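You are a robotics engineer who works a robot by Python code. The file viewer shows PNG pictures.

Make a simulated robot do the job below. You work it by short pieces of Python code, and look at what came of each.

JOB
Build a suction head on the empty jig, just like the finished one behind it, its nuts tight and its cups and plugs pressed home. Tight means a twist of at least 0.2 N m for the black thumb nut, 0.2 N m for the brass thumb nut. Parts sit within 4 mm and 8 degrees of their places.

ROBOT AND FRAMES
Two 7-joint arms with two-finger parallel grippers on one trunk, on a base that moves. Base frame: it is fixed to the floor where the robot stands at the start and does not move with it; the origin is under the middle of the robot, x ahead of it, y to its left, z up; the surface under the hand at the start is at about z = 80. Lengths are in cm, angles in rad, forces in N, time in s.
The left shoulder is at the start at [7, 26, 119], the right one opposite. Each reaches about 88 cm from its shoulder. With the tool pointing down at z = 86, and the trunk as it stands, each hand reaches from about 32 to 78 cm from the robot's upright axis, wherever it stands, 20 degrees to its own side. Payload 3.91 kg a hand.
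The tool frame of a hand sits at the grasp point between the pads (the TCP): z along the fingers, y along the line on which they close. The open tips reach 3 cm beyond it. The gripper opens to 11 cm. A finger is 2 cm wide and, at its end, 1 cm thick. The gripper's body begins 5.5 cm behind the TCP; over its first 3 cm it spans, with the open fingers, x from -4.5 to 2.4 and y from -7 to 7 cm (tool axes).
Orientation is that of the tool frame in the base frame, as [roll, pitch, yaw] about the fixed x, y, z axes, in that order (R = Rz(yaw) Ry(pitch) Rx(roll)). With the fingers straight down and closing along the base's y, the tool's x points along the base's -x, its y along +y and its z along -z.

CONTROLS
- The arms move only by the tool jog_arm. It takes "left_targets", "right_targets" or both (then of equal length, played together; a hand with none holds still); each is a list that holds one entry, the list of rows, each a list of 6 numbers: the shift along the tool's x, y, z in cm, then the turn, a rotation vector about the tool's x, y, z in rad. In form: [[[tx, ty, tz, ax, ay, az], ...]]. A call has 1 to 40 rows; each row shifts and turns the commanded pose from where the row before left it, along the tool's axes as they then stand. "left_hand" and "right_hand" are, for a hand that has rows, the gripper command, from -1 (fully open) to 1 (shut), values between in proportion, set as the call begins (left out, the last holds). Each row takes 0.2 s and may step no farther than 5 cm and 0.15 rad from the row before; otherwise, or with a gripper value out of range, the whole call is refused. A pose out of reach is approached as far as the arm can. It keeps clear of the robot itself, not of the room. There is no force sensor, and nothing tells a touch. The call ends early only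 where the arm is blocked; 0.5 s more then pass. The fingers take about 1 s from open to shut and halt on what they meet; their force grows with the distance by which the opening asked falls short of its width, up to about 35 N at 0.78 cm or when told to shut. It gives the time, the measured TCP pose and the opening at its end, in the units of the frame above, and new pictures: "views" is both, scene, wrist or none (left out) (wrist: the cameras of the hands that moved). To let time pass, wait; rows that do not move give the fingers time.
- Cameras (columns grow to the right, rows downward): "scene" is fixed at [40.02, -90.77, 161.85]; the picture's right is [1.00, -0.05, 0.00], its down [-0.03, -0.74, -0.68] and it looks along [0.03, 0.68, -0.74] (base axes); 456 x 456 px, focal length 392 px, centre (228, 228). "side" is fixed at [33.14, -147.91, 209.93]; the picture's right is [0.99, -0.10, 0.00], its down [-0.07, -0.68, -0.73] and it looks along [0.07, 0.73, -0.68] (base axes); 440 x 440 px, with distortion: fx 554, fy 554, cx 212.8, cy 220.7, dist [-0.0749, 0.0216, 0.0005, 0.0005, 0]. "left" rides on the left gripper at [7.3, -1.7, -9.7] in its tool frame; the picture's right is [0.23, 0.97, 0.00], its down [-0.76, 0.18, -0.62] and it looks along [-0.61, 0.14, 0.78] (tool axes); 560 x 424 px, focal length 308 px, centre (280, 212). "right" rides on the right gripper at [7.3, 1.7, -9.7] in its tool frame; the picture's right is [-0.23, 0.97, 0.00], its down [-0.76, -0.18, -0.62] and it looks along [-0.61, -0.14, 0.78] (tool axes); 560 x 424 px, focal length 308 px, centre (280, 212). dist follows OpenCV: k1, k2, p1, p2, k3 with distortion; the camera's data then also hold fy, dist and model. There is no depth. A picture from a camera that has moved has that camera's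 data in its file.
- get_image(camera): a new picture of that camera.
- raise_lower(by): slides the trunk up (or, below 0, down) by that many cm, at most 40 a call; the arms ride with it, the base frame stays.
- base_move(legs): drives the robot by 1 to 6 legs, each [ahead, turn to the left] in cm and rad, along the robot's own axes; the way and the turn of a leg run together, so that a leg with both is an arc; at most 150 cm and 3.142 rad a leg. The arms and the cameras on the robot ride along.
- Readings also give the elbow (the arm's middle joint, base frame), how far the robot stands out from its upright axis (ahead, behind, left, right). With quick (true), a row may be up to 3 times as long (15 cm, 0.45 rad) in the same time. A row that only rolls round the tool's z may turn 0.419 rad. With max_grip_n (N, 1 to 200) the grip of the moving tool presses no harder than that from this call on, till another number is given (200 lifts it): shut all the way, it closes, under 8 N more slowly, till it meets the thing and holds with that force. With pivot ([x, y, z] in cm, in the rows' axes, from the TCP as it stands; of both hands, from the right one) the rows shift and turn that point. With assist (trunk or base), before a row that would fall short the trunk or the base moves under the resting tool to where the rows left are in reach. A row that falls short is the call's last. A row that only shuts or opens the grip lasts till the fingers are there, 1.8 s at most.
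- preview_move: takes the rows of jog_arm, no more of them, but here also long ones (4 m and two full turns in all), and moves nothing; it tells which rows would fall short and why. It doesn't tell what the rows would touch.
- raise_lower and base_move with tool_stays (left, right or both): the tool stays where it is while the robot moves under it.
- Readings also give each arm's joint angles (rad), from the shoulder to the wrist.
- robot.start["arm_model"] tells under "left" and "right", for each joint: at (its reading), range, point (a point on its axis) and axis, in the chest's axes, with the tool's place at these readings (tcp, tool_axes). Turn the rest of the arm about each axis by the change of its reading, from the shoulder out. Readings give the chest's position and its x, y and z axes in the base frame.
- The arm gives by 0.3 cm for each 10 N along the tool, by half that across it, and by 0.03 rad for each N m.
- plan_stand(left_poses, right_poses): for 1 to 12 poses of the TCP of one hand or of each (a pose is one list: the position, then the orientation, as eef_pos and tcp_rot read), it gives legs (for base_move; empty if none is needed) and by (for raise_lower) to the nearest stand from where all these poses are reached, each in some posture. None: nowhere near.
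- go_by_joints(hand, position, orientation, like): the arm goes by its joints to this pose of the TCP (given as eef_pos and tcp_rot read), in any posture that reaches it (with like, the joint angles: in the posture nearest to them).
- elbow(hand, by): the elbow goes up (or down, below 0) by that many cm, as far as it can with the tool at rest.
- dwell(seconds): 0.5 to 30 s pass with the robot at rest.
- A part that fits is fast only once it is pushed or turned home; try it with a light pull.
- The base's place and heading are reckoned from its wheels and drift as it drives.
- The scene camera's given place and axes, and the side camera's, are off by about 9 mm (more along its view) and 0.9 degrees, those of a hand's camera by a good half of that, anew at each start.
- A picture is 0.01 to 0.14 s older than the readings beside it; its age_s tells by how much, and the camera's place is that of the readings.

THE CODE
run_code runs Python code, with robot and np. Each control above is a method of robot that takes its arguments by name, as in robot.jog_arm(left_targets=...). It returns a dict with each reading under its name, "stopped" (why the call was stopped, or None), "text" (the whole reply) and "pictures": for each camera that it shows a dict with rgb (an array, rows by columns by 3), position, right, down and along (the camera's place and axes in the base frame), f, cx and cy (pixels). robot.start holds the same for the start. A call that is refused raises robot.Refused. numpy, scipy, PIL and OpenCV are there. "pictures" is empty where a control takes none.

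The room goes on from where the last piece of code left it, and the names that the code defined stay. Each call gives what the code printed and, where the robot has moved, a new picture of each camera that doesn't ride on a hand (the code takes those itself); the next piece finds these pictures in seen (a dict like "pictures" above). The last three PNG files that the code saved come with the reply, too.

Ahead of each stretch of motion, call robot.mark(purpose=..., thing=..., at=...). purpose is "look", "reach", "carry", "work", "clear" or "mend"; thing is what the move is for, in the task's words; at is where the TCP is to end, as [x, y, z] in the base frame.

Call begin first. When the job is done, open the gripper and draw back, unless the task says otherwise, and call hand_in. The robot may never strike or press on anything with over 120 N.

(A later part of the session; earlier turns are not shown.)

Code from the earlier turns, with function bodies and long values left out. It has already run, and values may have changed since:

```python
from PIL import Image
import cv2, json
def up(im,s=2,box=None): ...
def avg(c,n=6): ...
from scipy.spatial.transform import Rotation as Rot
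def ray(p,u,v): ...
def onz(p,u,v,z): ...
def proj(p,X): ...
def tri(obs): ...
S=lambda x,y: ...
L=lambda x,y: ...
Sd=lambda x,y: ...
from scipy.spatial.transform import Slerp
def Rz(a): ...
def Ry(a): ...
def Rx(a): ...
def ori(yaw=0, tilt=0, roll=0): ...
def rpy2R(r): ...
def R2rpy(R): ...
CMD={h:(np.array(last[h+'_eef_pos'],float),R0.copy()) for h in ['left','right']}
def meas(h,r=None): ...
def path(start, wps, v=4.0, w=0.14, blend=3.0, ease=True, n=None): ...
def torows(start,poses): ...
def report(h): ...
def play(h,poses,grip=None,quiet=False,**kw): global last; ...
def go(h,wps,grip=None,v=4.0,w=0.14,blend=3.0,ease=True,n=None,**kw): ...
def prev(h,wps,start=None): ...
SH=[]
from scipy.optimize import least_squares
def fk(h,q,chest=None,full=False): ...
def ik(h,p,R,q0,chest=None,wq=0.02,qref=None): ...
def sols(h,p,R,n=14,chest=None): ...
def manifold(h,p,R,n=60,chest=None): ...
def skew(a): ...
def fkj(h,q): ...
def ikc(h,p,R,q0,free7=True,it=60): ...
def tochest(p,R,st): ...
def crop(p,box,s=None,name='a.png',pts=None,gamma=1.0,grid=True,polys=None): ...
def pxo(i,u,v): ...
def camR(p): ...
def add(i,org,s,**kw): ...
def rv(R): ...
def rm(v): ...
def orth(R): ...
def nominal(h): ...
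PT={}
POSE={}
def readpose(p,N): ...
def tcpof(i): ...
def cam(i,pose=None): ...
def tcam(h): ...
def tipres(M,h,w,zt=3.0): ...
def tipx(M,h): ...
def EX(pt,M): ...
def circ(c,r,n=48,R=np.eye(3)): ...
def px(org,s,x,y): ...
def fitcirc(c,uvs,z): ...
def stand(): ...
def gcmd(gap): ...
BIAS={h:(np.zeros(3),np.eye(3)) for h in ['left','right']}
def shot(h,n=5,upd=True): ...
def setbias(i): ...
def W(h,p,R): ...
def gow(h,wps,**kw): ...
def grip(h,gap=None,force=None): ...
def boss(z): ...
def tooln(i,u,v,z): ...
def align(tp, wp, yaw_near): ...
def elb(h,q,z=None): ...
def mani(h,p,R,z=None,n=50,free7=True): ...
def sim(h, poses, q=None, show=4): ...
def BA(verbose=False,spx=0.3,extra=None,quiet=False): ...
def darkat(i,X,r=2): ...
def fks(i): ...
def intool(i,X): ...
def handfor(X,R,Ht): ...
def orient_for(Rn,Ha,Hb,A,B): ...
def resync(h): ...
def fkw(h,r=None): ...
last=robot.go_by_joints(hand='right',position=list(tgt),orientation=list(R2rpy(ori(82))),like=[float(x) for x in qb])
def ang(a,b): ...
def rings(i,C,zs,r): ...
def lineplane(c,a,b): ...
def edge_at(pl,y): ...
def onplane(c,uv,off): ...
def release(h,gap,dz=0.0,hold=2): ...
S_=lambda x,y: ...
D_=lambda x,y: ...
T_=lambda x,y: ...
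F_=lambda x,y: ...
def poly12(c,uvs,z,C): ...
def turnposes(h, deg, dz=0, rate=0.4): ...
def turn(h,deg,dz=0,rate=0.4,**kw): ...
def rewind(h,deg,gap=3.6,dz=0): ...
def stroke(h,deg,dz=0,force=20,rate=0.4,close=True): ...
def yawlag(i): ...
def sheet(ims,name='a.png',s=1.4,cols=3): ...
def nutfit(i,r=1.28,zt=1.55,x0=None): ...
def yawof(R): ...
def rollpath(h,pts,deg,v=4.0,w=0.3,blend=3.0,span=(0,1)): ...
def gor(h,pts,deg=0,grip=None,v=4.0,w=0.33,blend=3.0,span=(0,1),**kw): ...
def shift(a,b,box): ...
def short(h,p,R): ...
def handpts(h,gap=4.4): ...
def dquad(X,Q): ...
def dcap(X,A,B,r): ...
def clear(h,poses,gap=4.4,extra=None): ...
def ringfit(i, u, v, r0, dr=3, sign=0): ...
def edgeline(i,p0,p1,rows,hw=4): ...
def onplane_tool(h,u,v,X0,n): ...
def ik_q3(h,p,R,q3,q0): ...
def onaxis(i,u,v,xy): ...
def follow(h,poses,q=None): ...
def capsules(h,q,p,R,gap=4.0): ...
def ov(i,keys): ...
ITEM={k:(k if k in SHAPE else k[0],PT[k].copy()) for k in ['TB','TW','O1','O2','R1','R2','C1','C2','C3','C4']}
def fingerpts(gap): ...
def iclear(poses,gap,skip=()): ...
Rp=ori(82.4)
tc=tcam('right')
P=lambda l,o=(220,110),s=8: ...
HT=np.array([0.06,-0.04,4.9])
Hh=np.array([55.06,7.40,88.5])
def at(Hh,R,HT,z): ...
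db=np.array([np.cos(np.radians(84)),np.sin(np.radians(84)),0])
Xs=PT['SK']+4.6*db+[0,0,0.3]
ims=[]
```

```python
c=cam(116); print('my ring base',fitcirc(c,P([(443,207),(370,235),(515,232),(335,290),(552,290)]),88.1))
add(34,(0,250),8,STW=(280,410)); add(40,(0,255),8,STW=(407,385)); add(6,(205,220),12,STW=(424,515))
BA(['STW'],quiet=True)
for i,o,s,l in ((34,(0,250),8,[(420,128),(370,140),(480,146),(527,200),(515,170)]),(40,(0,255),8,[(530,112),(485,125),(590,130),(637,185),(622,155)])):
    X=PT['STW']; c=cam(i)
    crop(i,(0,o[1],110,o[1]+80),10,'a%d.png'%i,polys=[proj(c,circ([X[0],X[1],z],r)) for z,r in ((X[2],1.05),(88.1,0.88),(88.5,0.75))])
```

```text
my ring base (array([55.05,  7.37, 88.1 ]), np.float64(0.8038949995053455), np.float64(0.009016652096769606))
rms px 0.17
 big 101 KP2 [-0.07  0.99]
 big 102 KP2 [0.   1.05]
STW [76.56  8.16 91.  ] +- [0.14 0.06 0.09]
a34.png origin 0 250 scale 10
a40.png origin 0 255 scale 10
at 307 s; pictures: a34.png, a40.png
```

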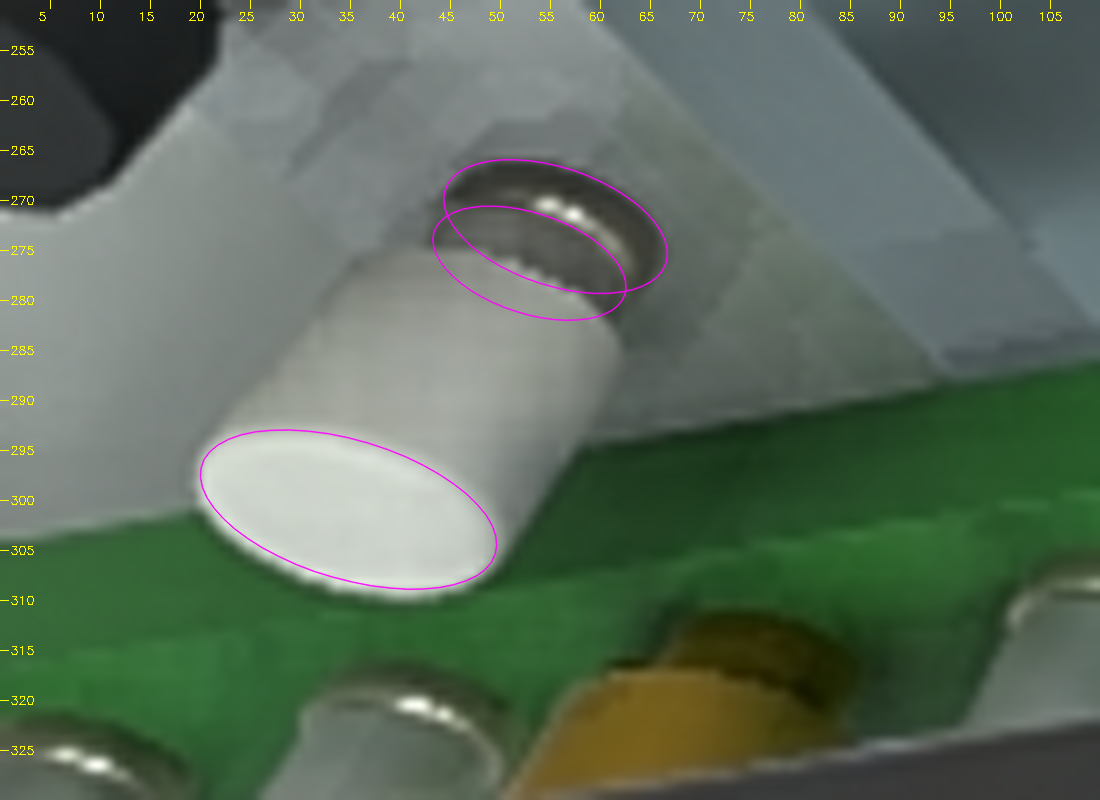

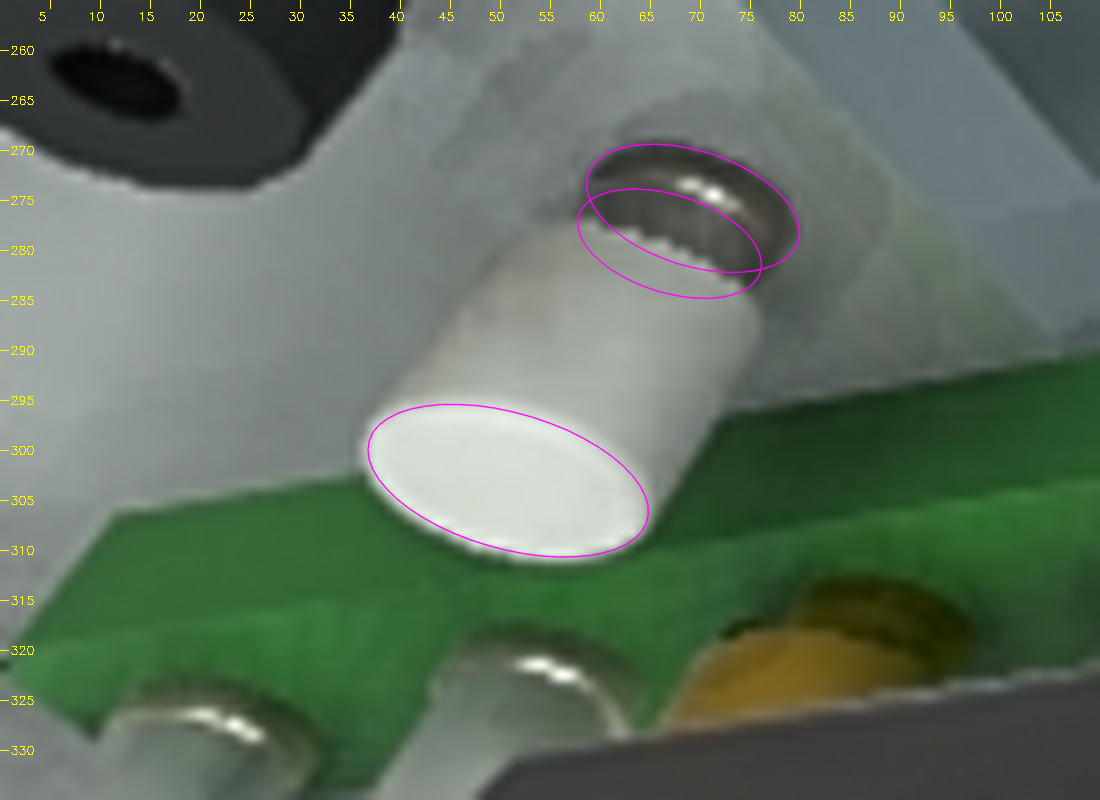

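```python
robot.mark(purpose='work',thing='light pull on the white silencer',at=[55.0,7.4,92.4])
gow('right',[at(Hh,Rp,HT,92.4)],v=0.4)
i=shot('right'); crop(i,(150,20,410,280),4,'a.png')
for nm,b in dict(nut=(230,70,285,130),ring=(262,152,295,166),J2=(324,96,342,116),item=(260,178,292,200),GP2=(345,228,378,256)).items(): print(nm,shift(120,i,b))
```

```text
right pos [54.99  7.4  92.27] err [ 0.01 -0.13 -0.11] rot err(deg) [-0.25 -0.22  0.09] gap 2.06 q [ 1.39 -0.11 -2.02  1.39 -1.12 -0.1   1.77] t 308.3 chestz 137.15
shot 121 right est [55.06  7.39 92.26] est-cmd [ 0.08 -0.14 -0.12] [-0.25 -0.2   0.15] est-fk [0.11 0.04 0.2 ] [ 0.08  0.07 -0.03]
a.png origin 150 20 scale 4
nut [-0.03 -0.49]
ring [-0.02  0.01]
J2 [-0.38 -0.01]
item [ 0.37 -0.04]
GP2 [0.17 0.14]
at 308 s; pictures: scene, side, a.png
```

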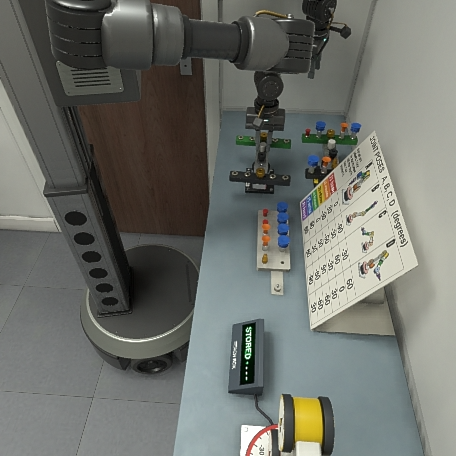

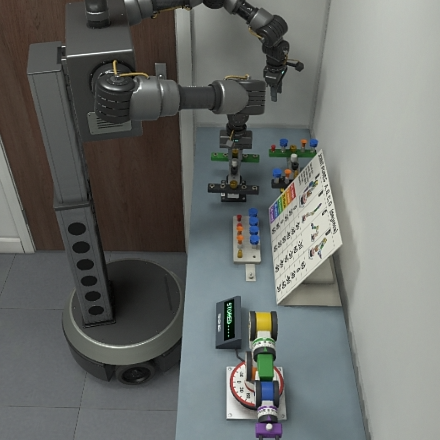

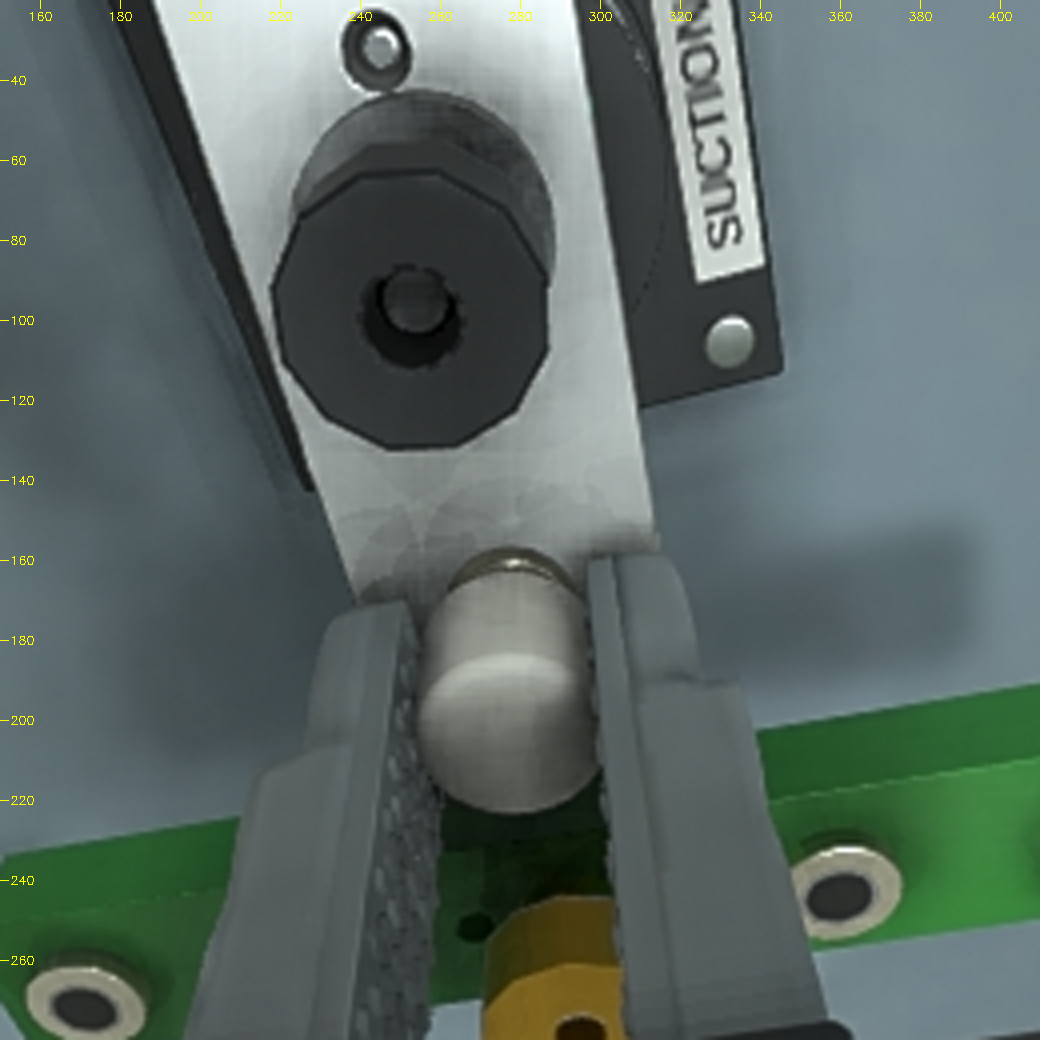

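```python
ITEM['TW']=('TW',np.array([55.06,7.40,91.0]))
def to_tray(key,yaw,gap_rel,zg,zh,label,skip=(),ztr=98.5,dry=False):
    p,R=CMD['right']; T=PT[key]; Rg=ori(yaw)
    BIAS['right']=(np.array([0.14,-0.2,0.15]),np.eye(3))
    up=np.array([p[0],p[1],max(ztr,p[2]+3)])
    mid=np.array([T[0],T[1],ztr-1.5]); 
    wps=[(up,R),W('right',mid,Rg),W('right',(T[0],T[1],zh),Rg)]
    ps=path(CMD['right'],wps,v=3.6,w=0.147)
    clear('right',ps,gap_rel); iclear(ps,gap_rel); sim('right',ps,show=100)
    print('descent:'); dn=[(np.array([T[0],T[1],z]),Rg) for z in np.linspace(zh,zg,10)]; iclear(dn,gap_rel); clear('right',dn,gap_rel)
    if dry: return
    robot.mark(purpose='clear',thing='the part just pressed home',at=up.round(1).tolist())
    robot.mark(purpose='reach',thing=label,at=[round(T[0],1),round(T[1],1),zg])
    play('right',[(p,R)]+ps,grip=gcmd(gap_rel))
    i=shot('right'); crop(i,(150,40,410,300),4,'a.png',polys=ov(i,[key])); return i
to_tray('TB',84,3.0,84.55,89.3,'brass barb in the tray',dry=True)
```

```text
{}
items {'TW': (0.32, 0)}
0 [54.98  7.53 93.73] q [ 1.42 -0.1  -1.99  1.43 -1.14 -0.09  1.79] elbow [ 55.28 -13.78 130.26] m 0.30 j2 e 0.00
16 [ 52.4  -29.83  89.15] q [ 1.36  0.85 -2.15  1.91 -0.9  -0.36  1.19] elbow [ 48.24 -48.25 129.93] m 0.42 j3 e 0.00
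elbow y range -49.286604164124206 -13.784896627167539
descent:
items {'TB': (0.74, 8)}
{}
at 308 s; pictures: none, as the robot has not moved
```

```python
def letgo(gap,label,dz=4.0):
    p,R=CMD['right']
    robot.mark(purpose='clear',thing=label,at=(p+[0,0,dz]).round(1).tolist())
    play('right',[(p,R)]+path((p,R),[(p+[0,0,dz],R)],v=2.5),grip=gcmd(gap),quiet=True)
    return shot('right')
def to_tray(key,yaw,gap,zg,zh,label,ztr=98.5,dry=False):
    p,R=CMD['right']; T=PT[key]; Rg=ori(yaw)
    BIAS['right']=(np.array([0.14,-0.2,0.15]),np.eye(3))
    mid=np.array([T[0],T[1],ztr-2.5]); d=mid-p; d[2]=0; d/=np.linalg.norm(d)
    wps=[(np.array([p[0],p[1],max(ztr,p[2])])+d*2,R),W('right',mid-d*3+[0,0,2],Rg),W('right',(T[0],T[1],zh+1.5),Rg),W('right',(T[0],T[1],zh),Rg)]
    ps=path(CMD['right'],wps,v=3.6,w=0.147)
    clear('right',ps,gap); iclear(ps,gap); sim('right',ps,show=100)
    print('descent:'); dn=[(np.array([T[0],T[1],z]),Rg) for z in np.linspace(zh,zg,10)]; iclear(dn,gap); clear('right',dn,gap)
    if dry: return
    robot.mark(purpose='reach',thing=label,at=[round(T[0],1),round(T[1],1),zg])
    play('right',ps,grip=gcmd(gap))
    i=shot('right'); crop(i,(150,40,410,300),4,'a.png',polys=ov(i,[key])); return i
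j=letgo(3.1,'white silencer'); crop(j,(150,20,410,280),4,'b.png')
i=to_tray('TB',84,2.6,84.55,89.3,'brass barb in the tray')
```

```text
shot 122 right est [55.01  7.45 96.44] est-cmd [ 0.03 -0.08  0.06] [-0.17 -0.13  0.16] est-fk [ 0.16 -0.   -0.04] [ 0.01 -0.   -0.08]
b.png origin 150 20 scale 4
{}
items {}
0 [54.92  6.61 97.37] q [ 1.48 -0.06 -1.94  1.53 -1.19 -0.07  1.84] elbow [ 56.03 -15.19 132.75] m 0.27 j5 e 0.00
14 [ 52.4  -29.83  89.15] q [ 1.35  0.85 -2.13  1.91 -0.91 -0.36  1.19] elbow [ 48.14 -48.28 129.87] m 0.43 j3 e 0.00
elbow y range -48.487485982786 -15.190029730326097
descent:
items {'TB': (0.54, 8)}
{}
right pos [ 52.37 -29.98  89.4 ] err [-0.03 -0.15  0.25] rot err(deg) [-0.01 -0.09 -0.14] gap 2.56 q [ 1.36  0.87 -2.11  1.93 -0.94 -0.36  1.2 ] t 313.6 chestz 136.52
shot 123 right est [ 52.41 -30.01  89.38] est-cmd [ 0.   -0.18  0.23] [-0.05 -0.1  -0.12] est-fk [0.03 0.04 0.05] [ 0.01  0.02 -0.04]
a.png origin 150 40 scale 4
at 314 s; pictures: scene, side, b.png, a.png
```

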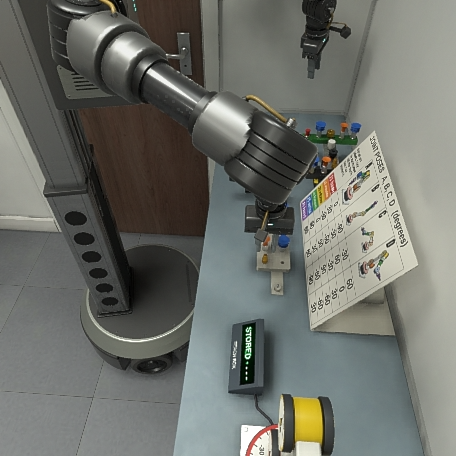

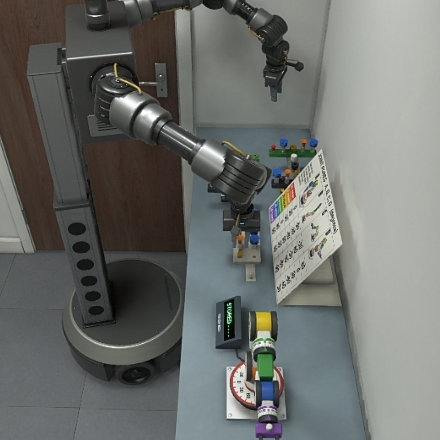

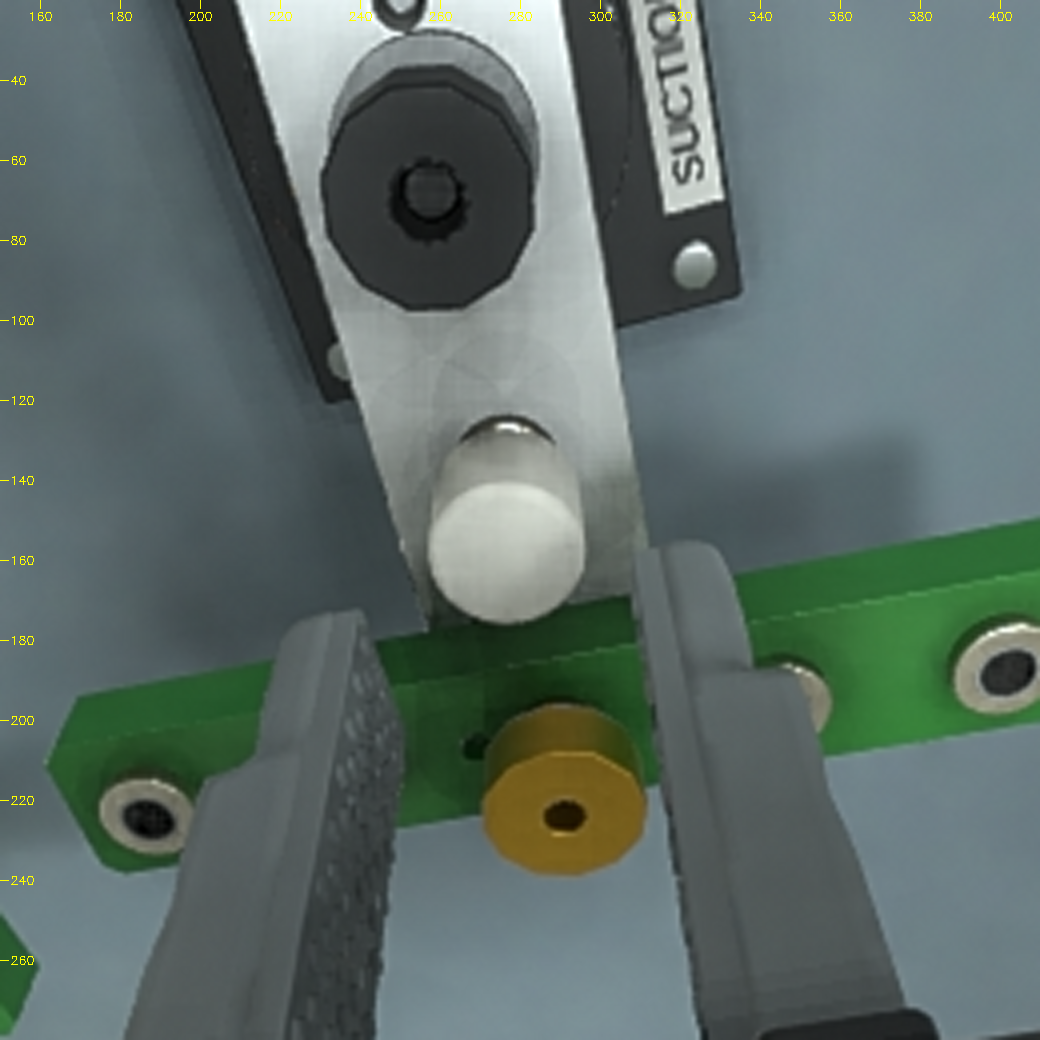

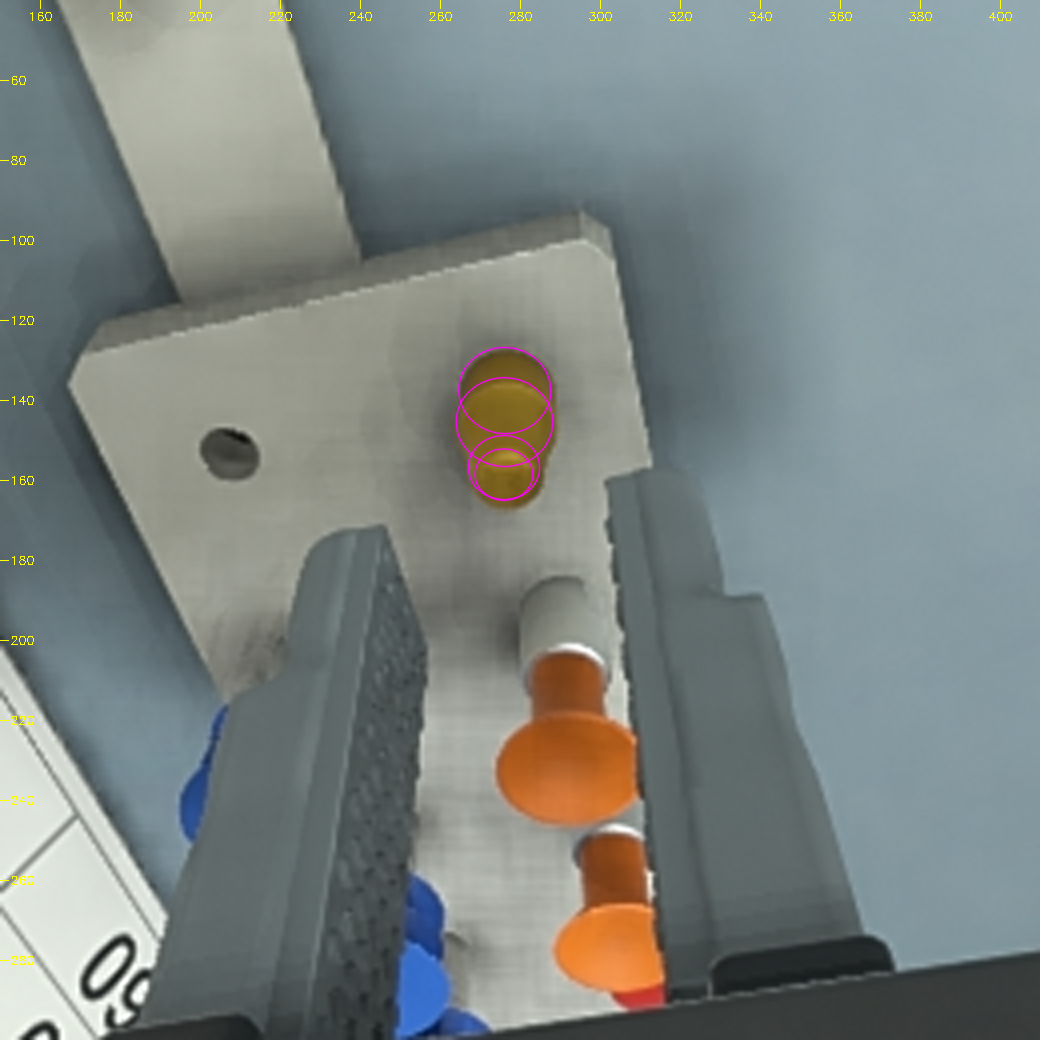

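```python
def pick(i,key,yaw,zg,force=25):
    setbias(i); T=PT[key]; Rg=ori(yaw)
    gow('right',[((T[0],T[1],zg),Rg)],v=1.5)
    grip('right',force=force)
    j=shot('right'); H=intool(j,T); print('top in tool',H); crop(j,(220,110,340,230),8,'g.png',polys=ov(j,[key])); return j,H
def carry(key,X,yaw,zh,label,gap,low,ztr=100,dry=False):
    p,R=CMD['right']; Rp=ori(yaw)
    BIAS['right']=(np.array([0.08,-0.05,0.03]),np.eye(3))
    ps=[(p+[0,0,0.5],R),(p+[0,0,1.5],R),(p+[0,0,3.2],R)]
    d=np.array([X[0]-p[0],X[1]-p[1],0]); L=np.linalg.norm(d); d/=L
    ztr=max(ztr,zh+2.5)
    wps=[(p+[0,0,8],R),(np.array([p[0],p[1],ztr])+d*min(L*0.35,8),Slerp([0,1],Rot.from_matrix([R,Rp]))(0.4).as_matrix()),W('right',(X[0],X[1],ztr),Rp),W('right',(X[0],X[1],zh),Rp)]
    ps+=path(ps[-1],wps,v=3.6,w=0.147)
    ex=np.array([[0,0,low,0.5]]); clear('right',ps,gap,ex); iclear(ps[3:],gap,skip=(key,)); sim('right',ps,show=100)
    # the held part against the others
    m=min((np.hypot(*((a+b@[0,0,low])[:2]-t_[:2]))-3.2 if (a+b@[0,0,low])[2]<t_[2]+0.5 else 9,k) for a,b in ps[4:-3] for k,(kind,t_) in ITEM.items() if k!=key); print('held part',m)
    if dry: return
    robot.mark(purpose='carry',thing=label,at=[round(X[0],1),round(X[1],1),round(zh,1)])
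    play('right',ps)
    i=shot('right'); crop(i,(150,20,410,280),4,'a.png'); crop(i,(220,110,340,230),8,'b.png'); return i
add(123,(150,40),4,TB=(507,478),O1=(569,769),O2=(615,949)); BA(['TB'],quiet=True)
j,HB=pick(123,'TB',84,84.55)
assert 1.0<last['right_finger_gap']<1.7
i=carry('TB',(53.67,-1.70),81.5,94.2,'brass barb to the beam port',1.4,4.6,ztr=98.5)
```

```text
rms px 0.17
 big 101 KP2 [-0.07  0.99]
 big 102 KP2 [-0.    1.04]
TB [ 52.53 -30.02  83.92] +- [0.02 0.02 0.04]
right pos [ 52.61 -29.98  84.42] err [ 0.08 -0.17  0.09] rot err(deg) [-0.19 -0.24  0.27] gap 2.56 q [ 1.25  0.83 -2.11  1.8  -0.84 -0.38  1.1 ] t 315.3 chestz 136.52
right pos [ 52.57 -30.    84.38] err [ 0.04 -0.19  0.05] rot err(deg) [ 0.01 -0.02  0.33] gap 1.38 q [ 1.27  0.82 -2.14  1.8  -0.83 -0.36  1.11] t 316.1 chestz 136.38
shot 124 right est [ 52.61 -30.01  84.47] est-cmd [ 0.08 -0.21  0.14] [-0.01  0.04  0.31] est-fk [ 0.1   0.01 -0.02] [0.07 0.04 0.05]
top in tool [0.01 0.08 0.55]
g.png origin 220 110 scale 8
{}
items {}
0 [ 52.53 -29.81  84.83] q [ 1.28  0.82 -2.14  1.81 -0.83 -0.37  1.12] elbow [ 48.25 -47.36 126.72] m 0.43 j3 e 0.00
15 [53.59 -1.65 94.17] q [ 1.44  0.14 -1.99  1.76 -1.16 -0.2   1.86] elbow [ 56.96 -22.7  130.38] m 0.30 j5 e 0.00
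elbow y range -48.798176307885996 -22.69879569034546
held part (9, 'C1')
right pos [53.67 -1.84 94.24] err [ 0.08 -0.19  0.07] rot err(deg) [-0.14 -0.13  0.12] gap 1.38 q [ 1.43  0.14 -1.97  1.75 -1.18 -0.21  1.85] t 319.8 chestz 136.65
shot 125 right est [53.66 -1.76 94.24] est-cmd [ 0.07 -0.11  0.07] [-0.08 -0.2   0.15] est-fk [ 0.12 -0.02 -0.  ] [ 0.03  0.03 -0.08]
a.png origin 150 20 scale 4
b.png origin 220 110 scale 8
at 320 s; pictures: scene, side, g.png, a.png, b.png
```

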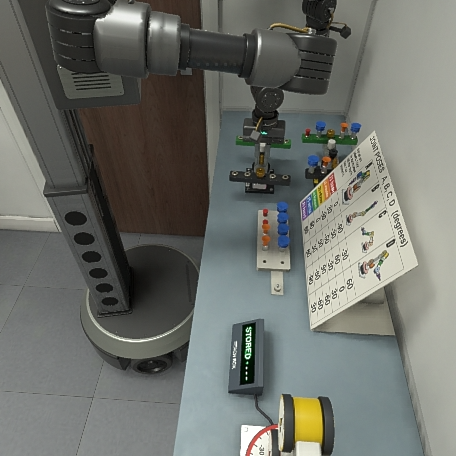

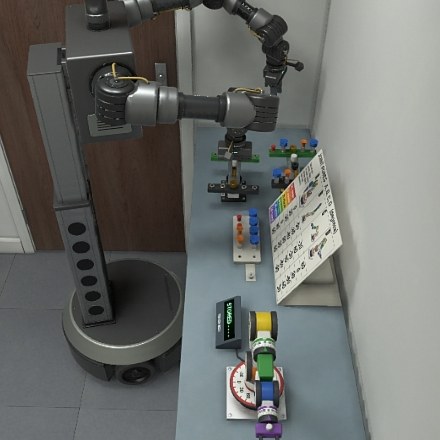

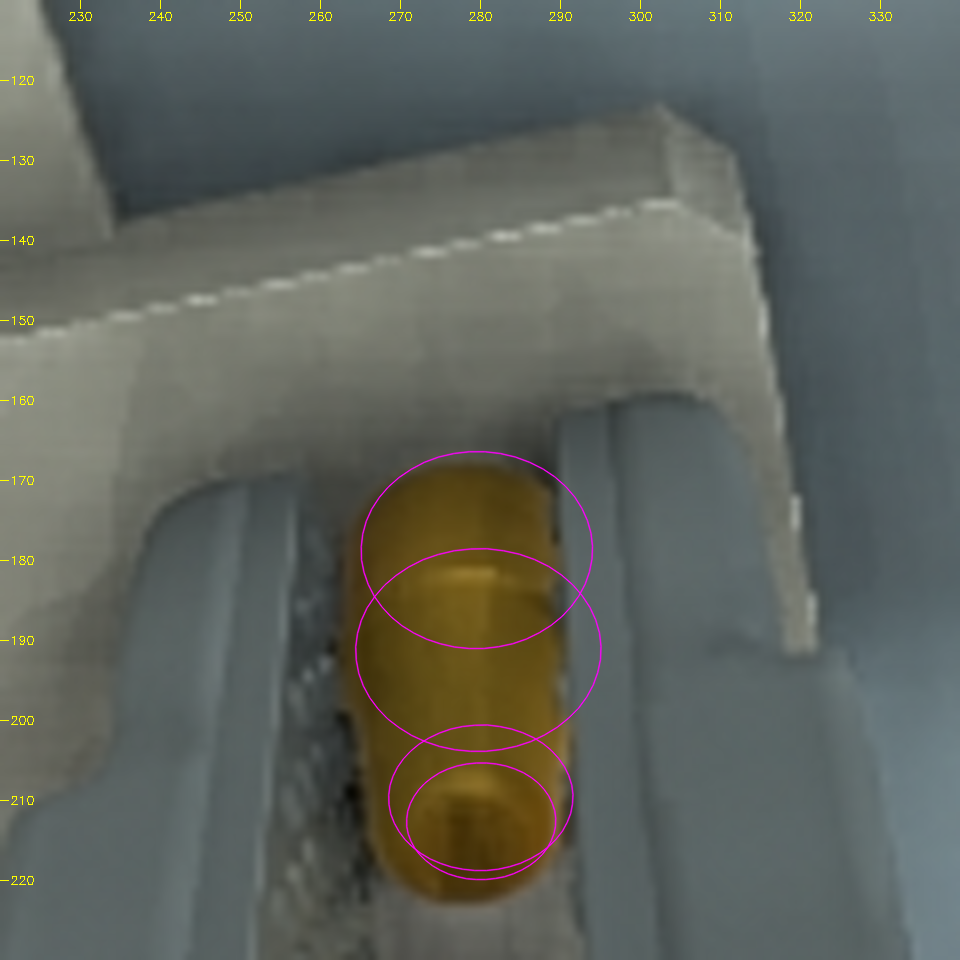

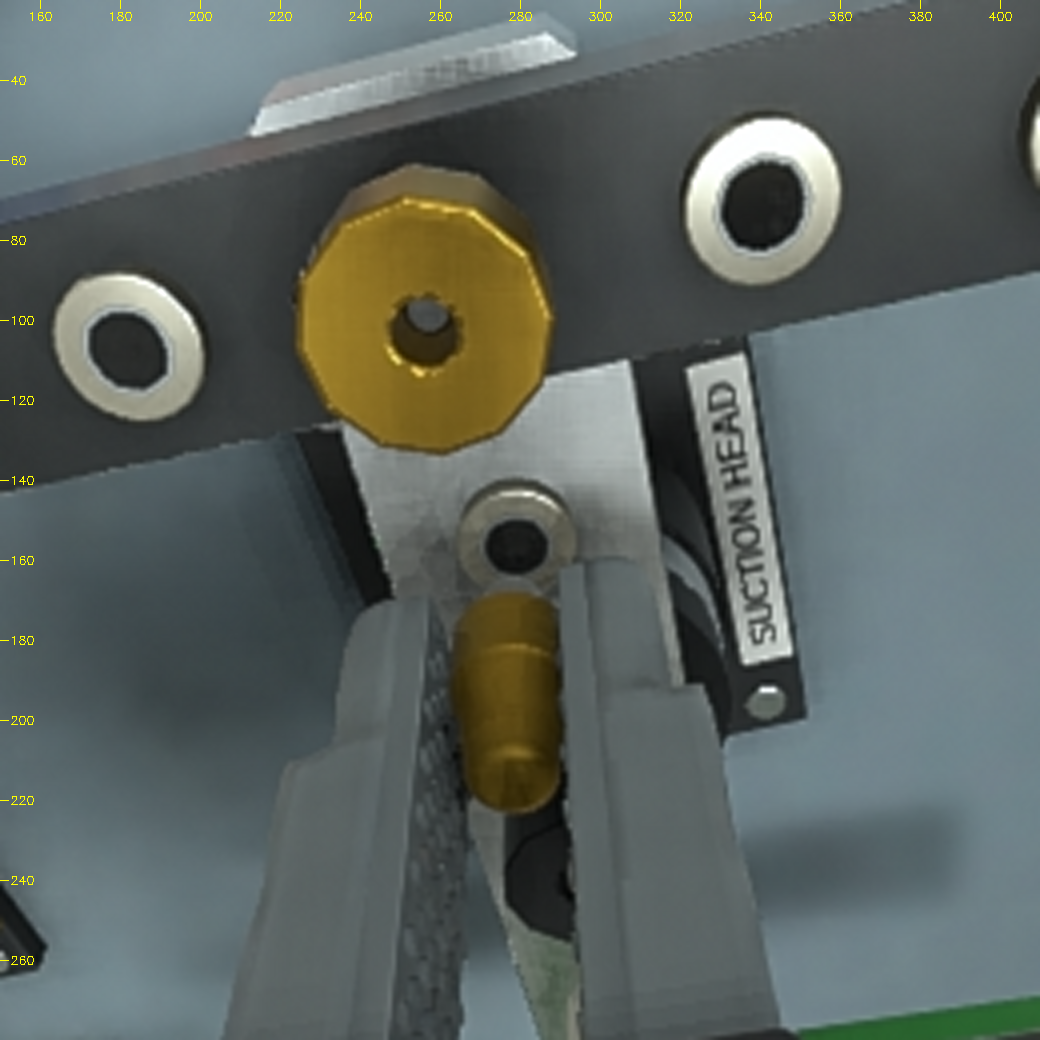

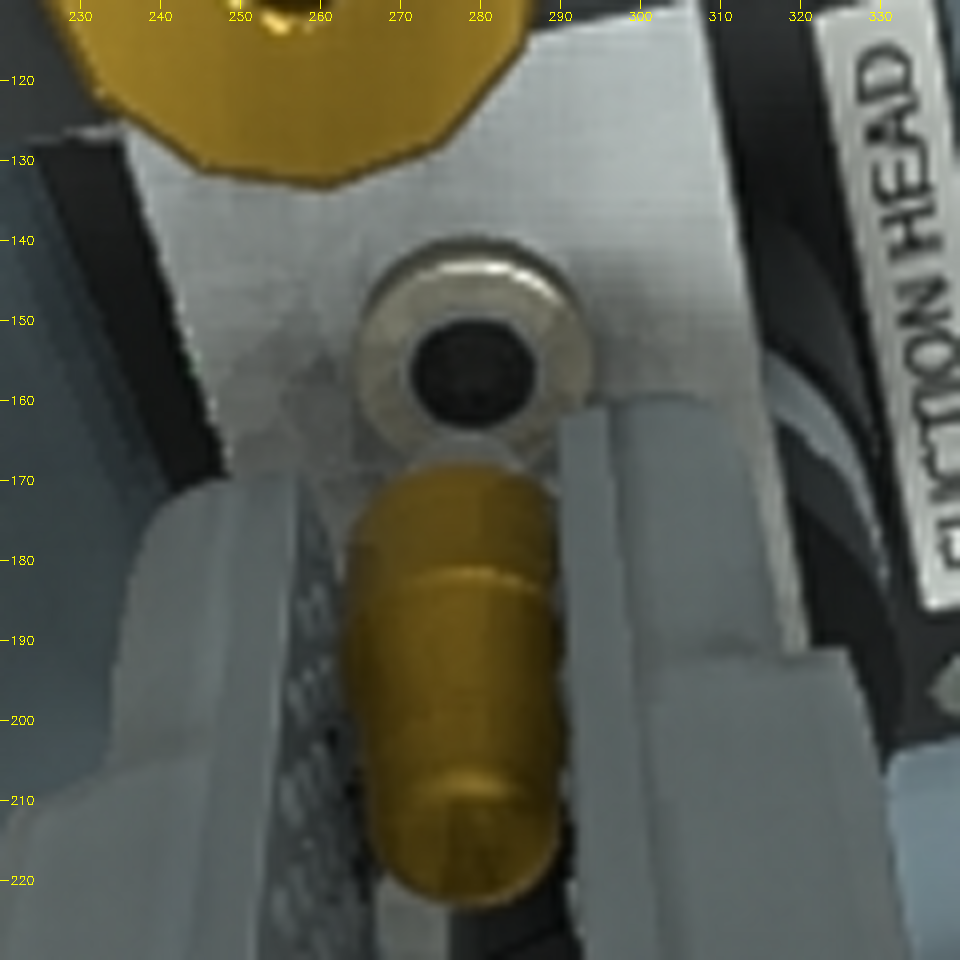

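```python
def fitc_r(c,uvs,z,r):
    X=np.array([onz(c,u,v,z)[:2] for u,v in uvs]); x0=np.array([0.,0.]) if abs(z)<20 else X.mean(0)
    s=least_squares(lambda x:np.linalg.norm(X-x,axis=1)-r,x0); return np.r_[s.x,z],np.abs(s.fun).max().round(3)
add(125,(150,20),4,J2=(766,702)); BA(quiet=True); c=cam(125); t,Rr=tcpof(125); print(t)
print('top',fitcirc(tc,P([(465,905),(400,884),(530,880),(368,820),(561,820)]),0.7))
print('base',fitc_r(tc,P([(465,464),(400,482),(530,482),(360,520)]),3.25,0.72))
print('stem',fitc_r(tc,P([(467,431),(425,447),(508,447)]),4.45,0.4))
hole=fitcirc(c,P([(473,319),(411,373),(473,428),(536,373)]),88.5); print('hole',hole)
print('KP2',onz(c,*px((150,20),4,763,204),90.03),'KP3',onz(c,*px((150,20),4,128,350),90.03),'NB',onz(c,*px((150,20),4,424,333),91.72))
```

```text
rms px 0.17
 big 101 KP2 [-0.07  0.99]
 big 102 KP2 [-0.    1.04]
[53.67 -1.75 94.26]
top (array([-0.12, -0.04,  0.7 ]), np.float64(0.5254787177579401), np.float64(0.014138941671652971))
base (array([-0.05, -0.02,  3.25]), np.float64(0.005))
stem (array([-0.18, -0.03,  4.45]), np.float64(0.006))
hole (array([53.66, -1.68, 88.5 ]), np.float64(0.43396750755363894), np.float64(0.00617719062911809))
KP2 [49.43 -5.27 90.03] KP3 [56.57 -6.4  90.03] NB [53.02 -5.83 91.72]
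at 320 s; pictures: none, as the robot has not moved
```

```python
def insert(i,Hh,HT,yaw,zs,label,over=0.55,check=0.35):
    setbias(i); Rp=ori(yaw); z0=tcpof(i)[0][2]
    robot.mark(purpose='carry',thing=label+' into its port',at=[round(Hh[0],1),round(Hh[1],1),round(zs,1)])
    gow('right',[at(Hh,Rp,HT,min(z0-0.3,zs+1.8)),at(Hh,Rp,HT,zs+check)],v=0.3,blend=0.15)
    a=shot('right'); e=tcpof(a)[0][2]-(zs+check); print('entry error %.2f'%e)
    if e>0.3: crop(a,(180,60,380,260),5,'a.png'); return a,None
    robot.mark(purpose='work',thing='press the '+label+' home',at=[round(Hh[0],1),round(Hh[1],1),round(zs,1)])
    gow('right',[at(Hh,Rp,HT,zs-over)],v=0.3)
    b=shot('right'); print('stop at',tcpof(b)[0][2].round(2),'expected',round(zs,2),'force N',round((tcpof(b)[0][2]-(zs-over))/0.03))
    crop(b,(150,20,410,280),4,'a.png'); return a,b
def pull(b,Hh,HT,yaw,label,dz=0.27,boxes={}):
    z=tcpof(b)[0][2]
    robot.mark(purpose='work',thing='light pull on the '+label,at=[round(Hh[0],1),round(Hh[1],1),round(z+dz,1)])
    gow('right',[at(Hh,ori(yaw),HT,z+dz)],v=0.4)
    k=shot('right'); print('rose',(tcpof(k)[0][2]-z).round(2))
    a_=crop(b,(230,120,330,220),5,None); b_=crop(k,(230,120,330,220),5,None); Image.fromarray(np.hstack([a_,b_])).save('b.png')
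    for nm,bx in boxes.items(): print(nm,shift(b,k,bx))
    return k
Hh=hole[0]; HT=np.array([-0.06,-0.03,4.3])
a,b=insert(125,Hh,HT,81.5,91.75,'brass barb')
if b: k=pull(b,Hh,HT,81.5,'brass barb',boxes=dict(ring=(262,156,295,170),KP2=(325,50,375,110),KP3=(145,95,195,150)))
```

```text
right pos [53.67 -1.76 92.24] err [ 0.13 -0.12  0.23] rot err(deg) [-0.03  0.11  0.32] gap 1.38 q [ 1.39  0.14 -1.99  1.7  -1.15 -0.23  1.81] t 321.8 chestz 136.65
shot 126 right est [53.72 -1.76 92.2 ] est-cmd [ 0.18 -0.12  0.18] [-0.04  0.05  0.29] est-fk [0.16 0.03 0.09] [ 0.   -0.05  0.02]
entry error 0.10
right pos [53.68 -1.78 91.59] err [ 0.14 -0.14  0.48] rot err(deg) [-0.29 -0.08  0.38] gap 1.38 q [ 1.39  0.13 -2.01  1.7  -1.13 -0.23  1.8 ] t 323.1 chestz 136.48
shot 127 right est [53.64 -1.8  91.64] est-cmd [ 0.1  -0.17  0.53] [-0.23 -0.09  0.34] est-fk [-0.01 -0.02  0.01] [-0.08  0.04 -0.11]
stop at 91.64 expected 91.75 force N 15
a.png origin 150 20 scale 4
right pos [53.72 -1.76 91.64] err [ 0.18 -0.12 -0.19] rot err(deg) [-0.13  0.19  0.5 ] gap 1.38 q [ 1.4   0.13 -2.01  1.7  -1.13 -0.23  1.81] t 324.1 chestz 136.59
shot 128 right est [53.73 -1.79 91.61] est-cmd [ 0.19 -0.15 -0.22] [-0.14  0.15  0.42] est-fk [ 0.14  0.   -0.27] [-0.08  0.16 -0.  ]
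rose -0.04
ring [-0.46 -0.61]
KP2 [-1.02 -0.86]
KP3 [-0.78  0.13]
at 324 s; pictures: scene, side, a.png, b.png
```

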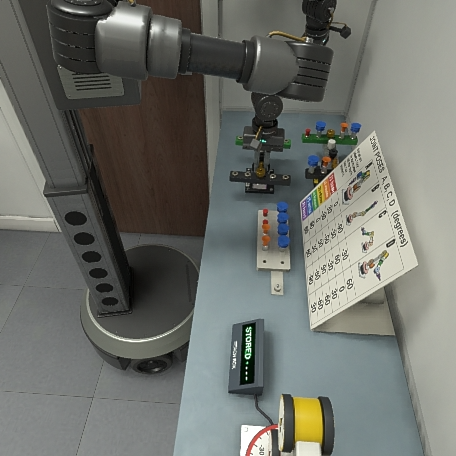

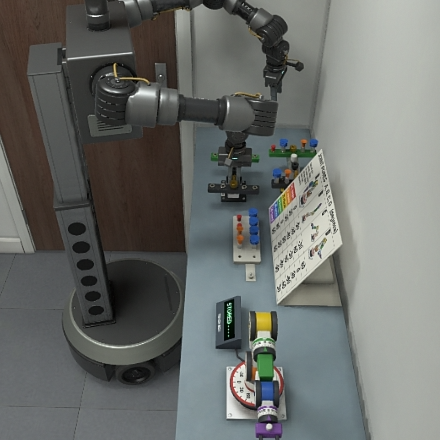

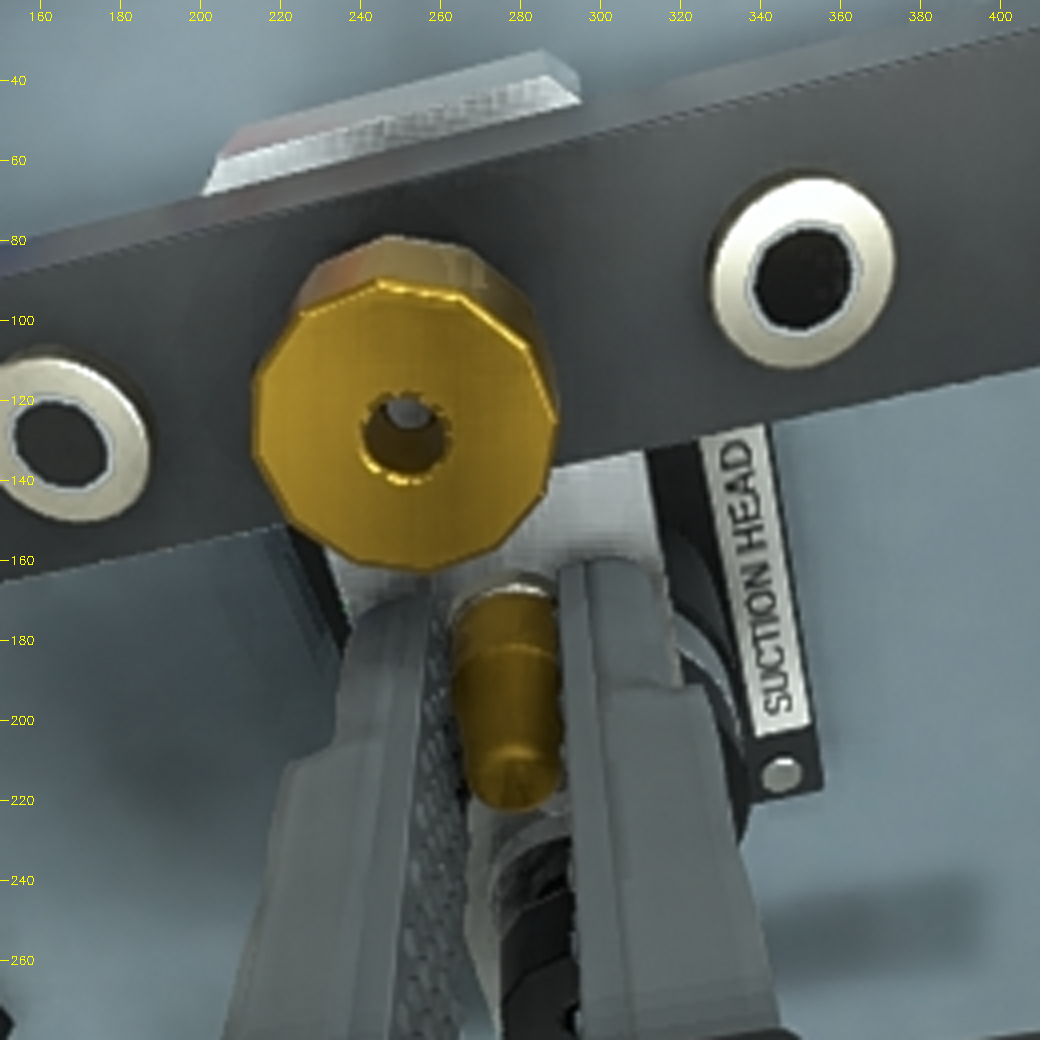

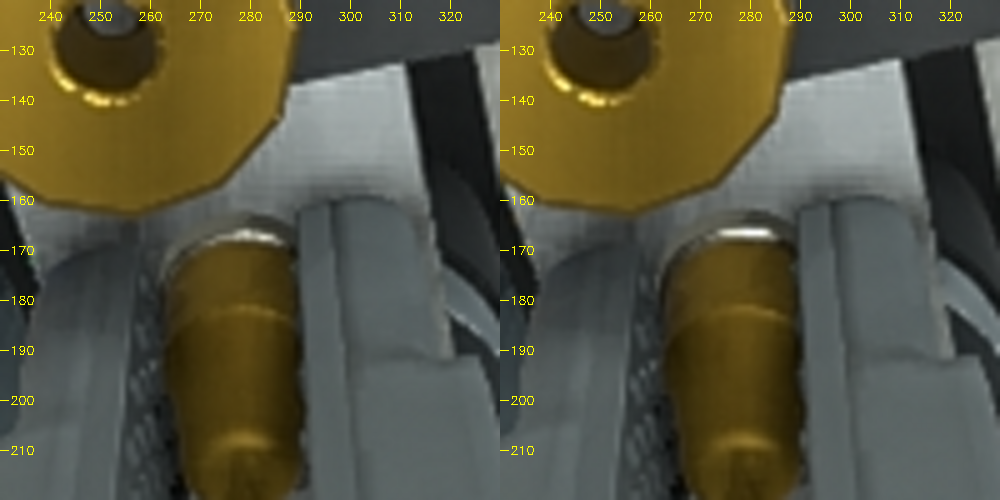

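```python
ITEM['TB']=('TB',np.array([53.66,-1.68,91.1])); ITEM['NB']=('N',np.array([53.02,-5.83,91.72])); ITEM['NG']=('N',np.array([55.72,11.54,91.72]))
j=letgo(2.6,'brass barb',dz=4.5); crop(j,(150,20,410,280),4,'b.png')
i=to_tray('O1',129,3.1,86.5,90.3,'orange cup in the tray',ztr=97.5)
```

```text
shot 129 right est [53.64 -1.74 96.48] est-cmd [ 0.11 -0.11  0.15] [-0.07 -0.03 -0.2 ] est-fk [0.12 0.1  0.04] [ 0.05 -0.12 -0.08]
b.png origin 150 20 scale 4
{}
items {}
0 [53.51 -2.71 96.95] q [ 1.48  0.18 -1.95  1.83 -1.21 -0.18  1.9 ] elbow [ 57.22 -24.18 132.14] m 0.26 j5 e 0.00
10 [ 52.85 -25.66  90.15] q [ 1.41  0.74 -2.16  1.95 -0.95 -0.35  0.56] elbow [ 50.88 -44.93 130.2 ] m 0.41 j3 e 0.00
elbow y range -45.095511118566264 -24.17618073538078
descent:
items {'O1': (0.4, 5), 'O2': (0.86, 9), 'C1': (0.78, 9)}
{}
right pos [ 53.1  -25.93  90.19] err [ 0.25 -0.27  0.04] rot err(deg) [-0.07 -0.1  -0.11] gap 3.08 q [ 1.42  0.74 -2.17  1.96 -0.95 -0.35  0.56] t 328.4 chestz 136.54
shot 130 right est [ 53.06 -25.89  90.2 ] est-cmd [ 0.21 -0.23  0.05] [-0.09 -0.09 -0.11] est-fk [ 0.21 -0.13 -0.15] [ 0.01 -0.14 -0.07]
a.png origin 150 40 scale 4
at 328 s; pictures: scene, side, b.png, a.png
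```

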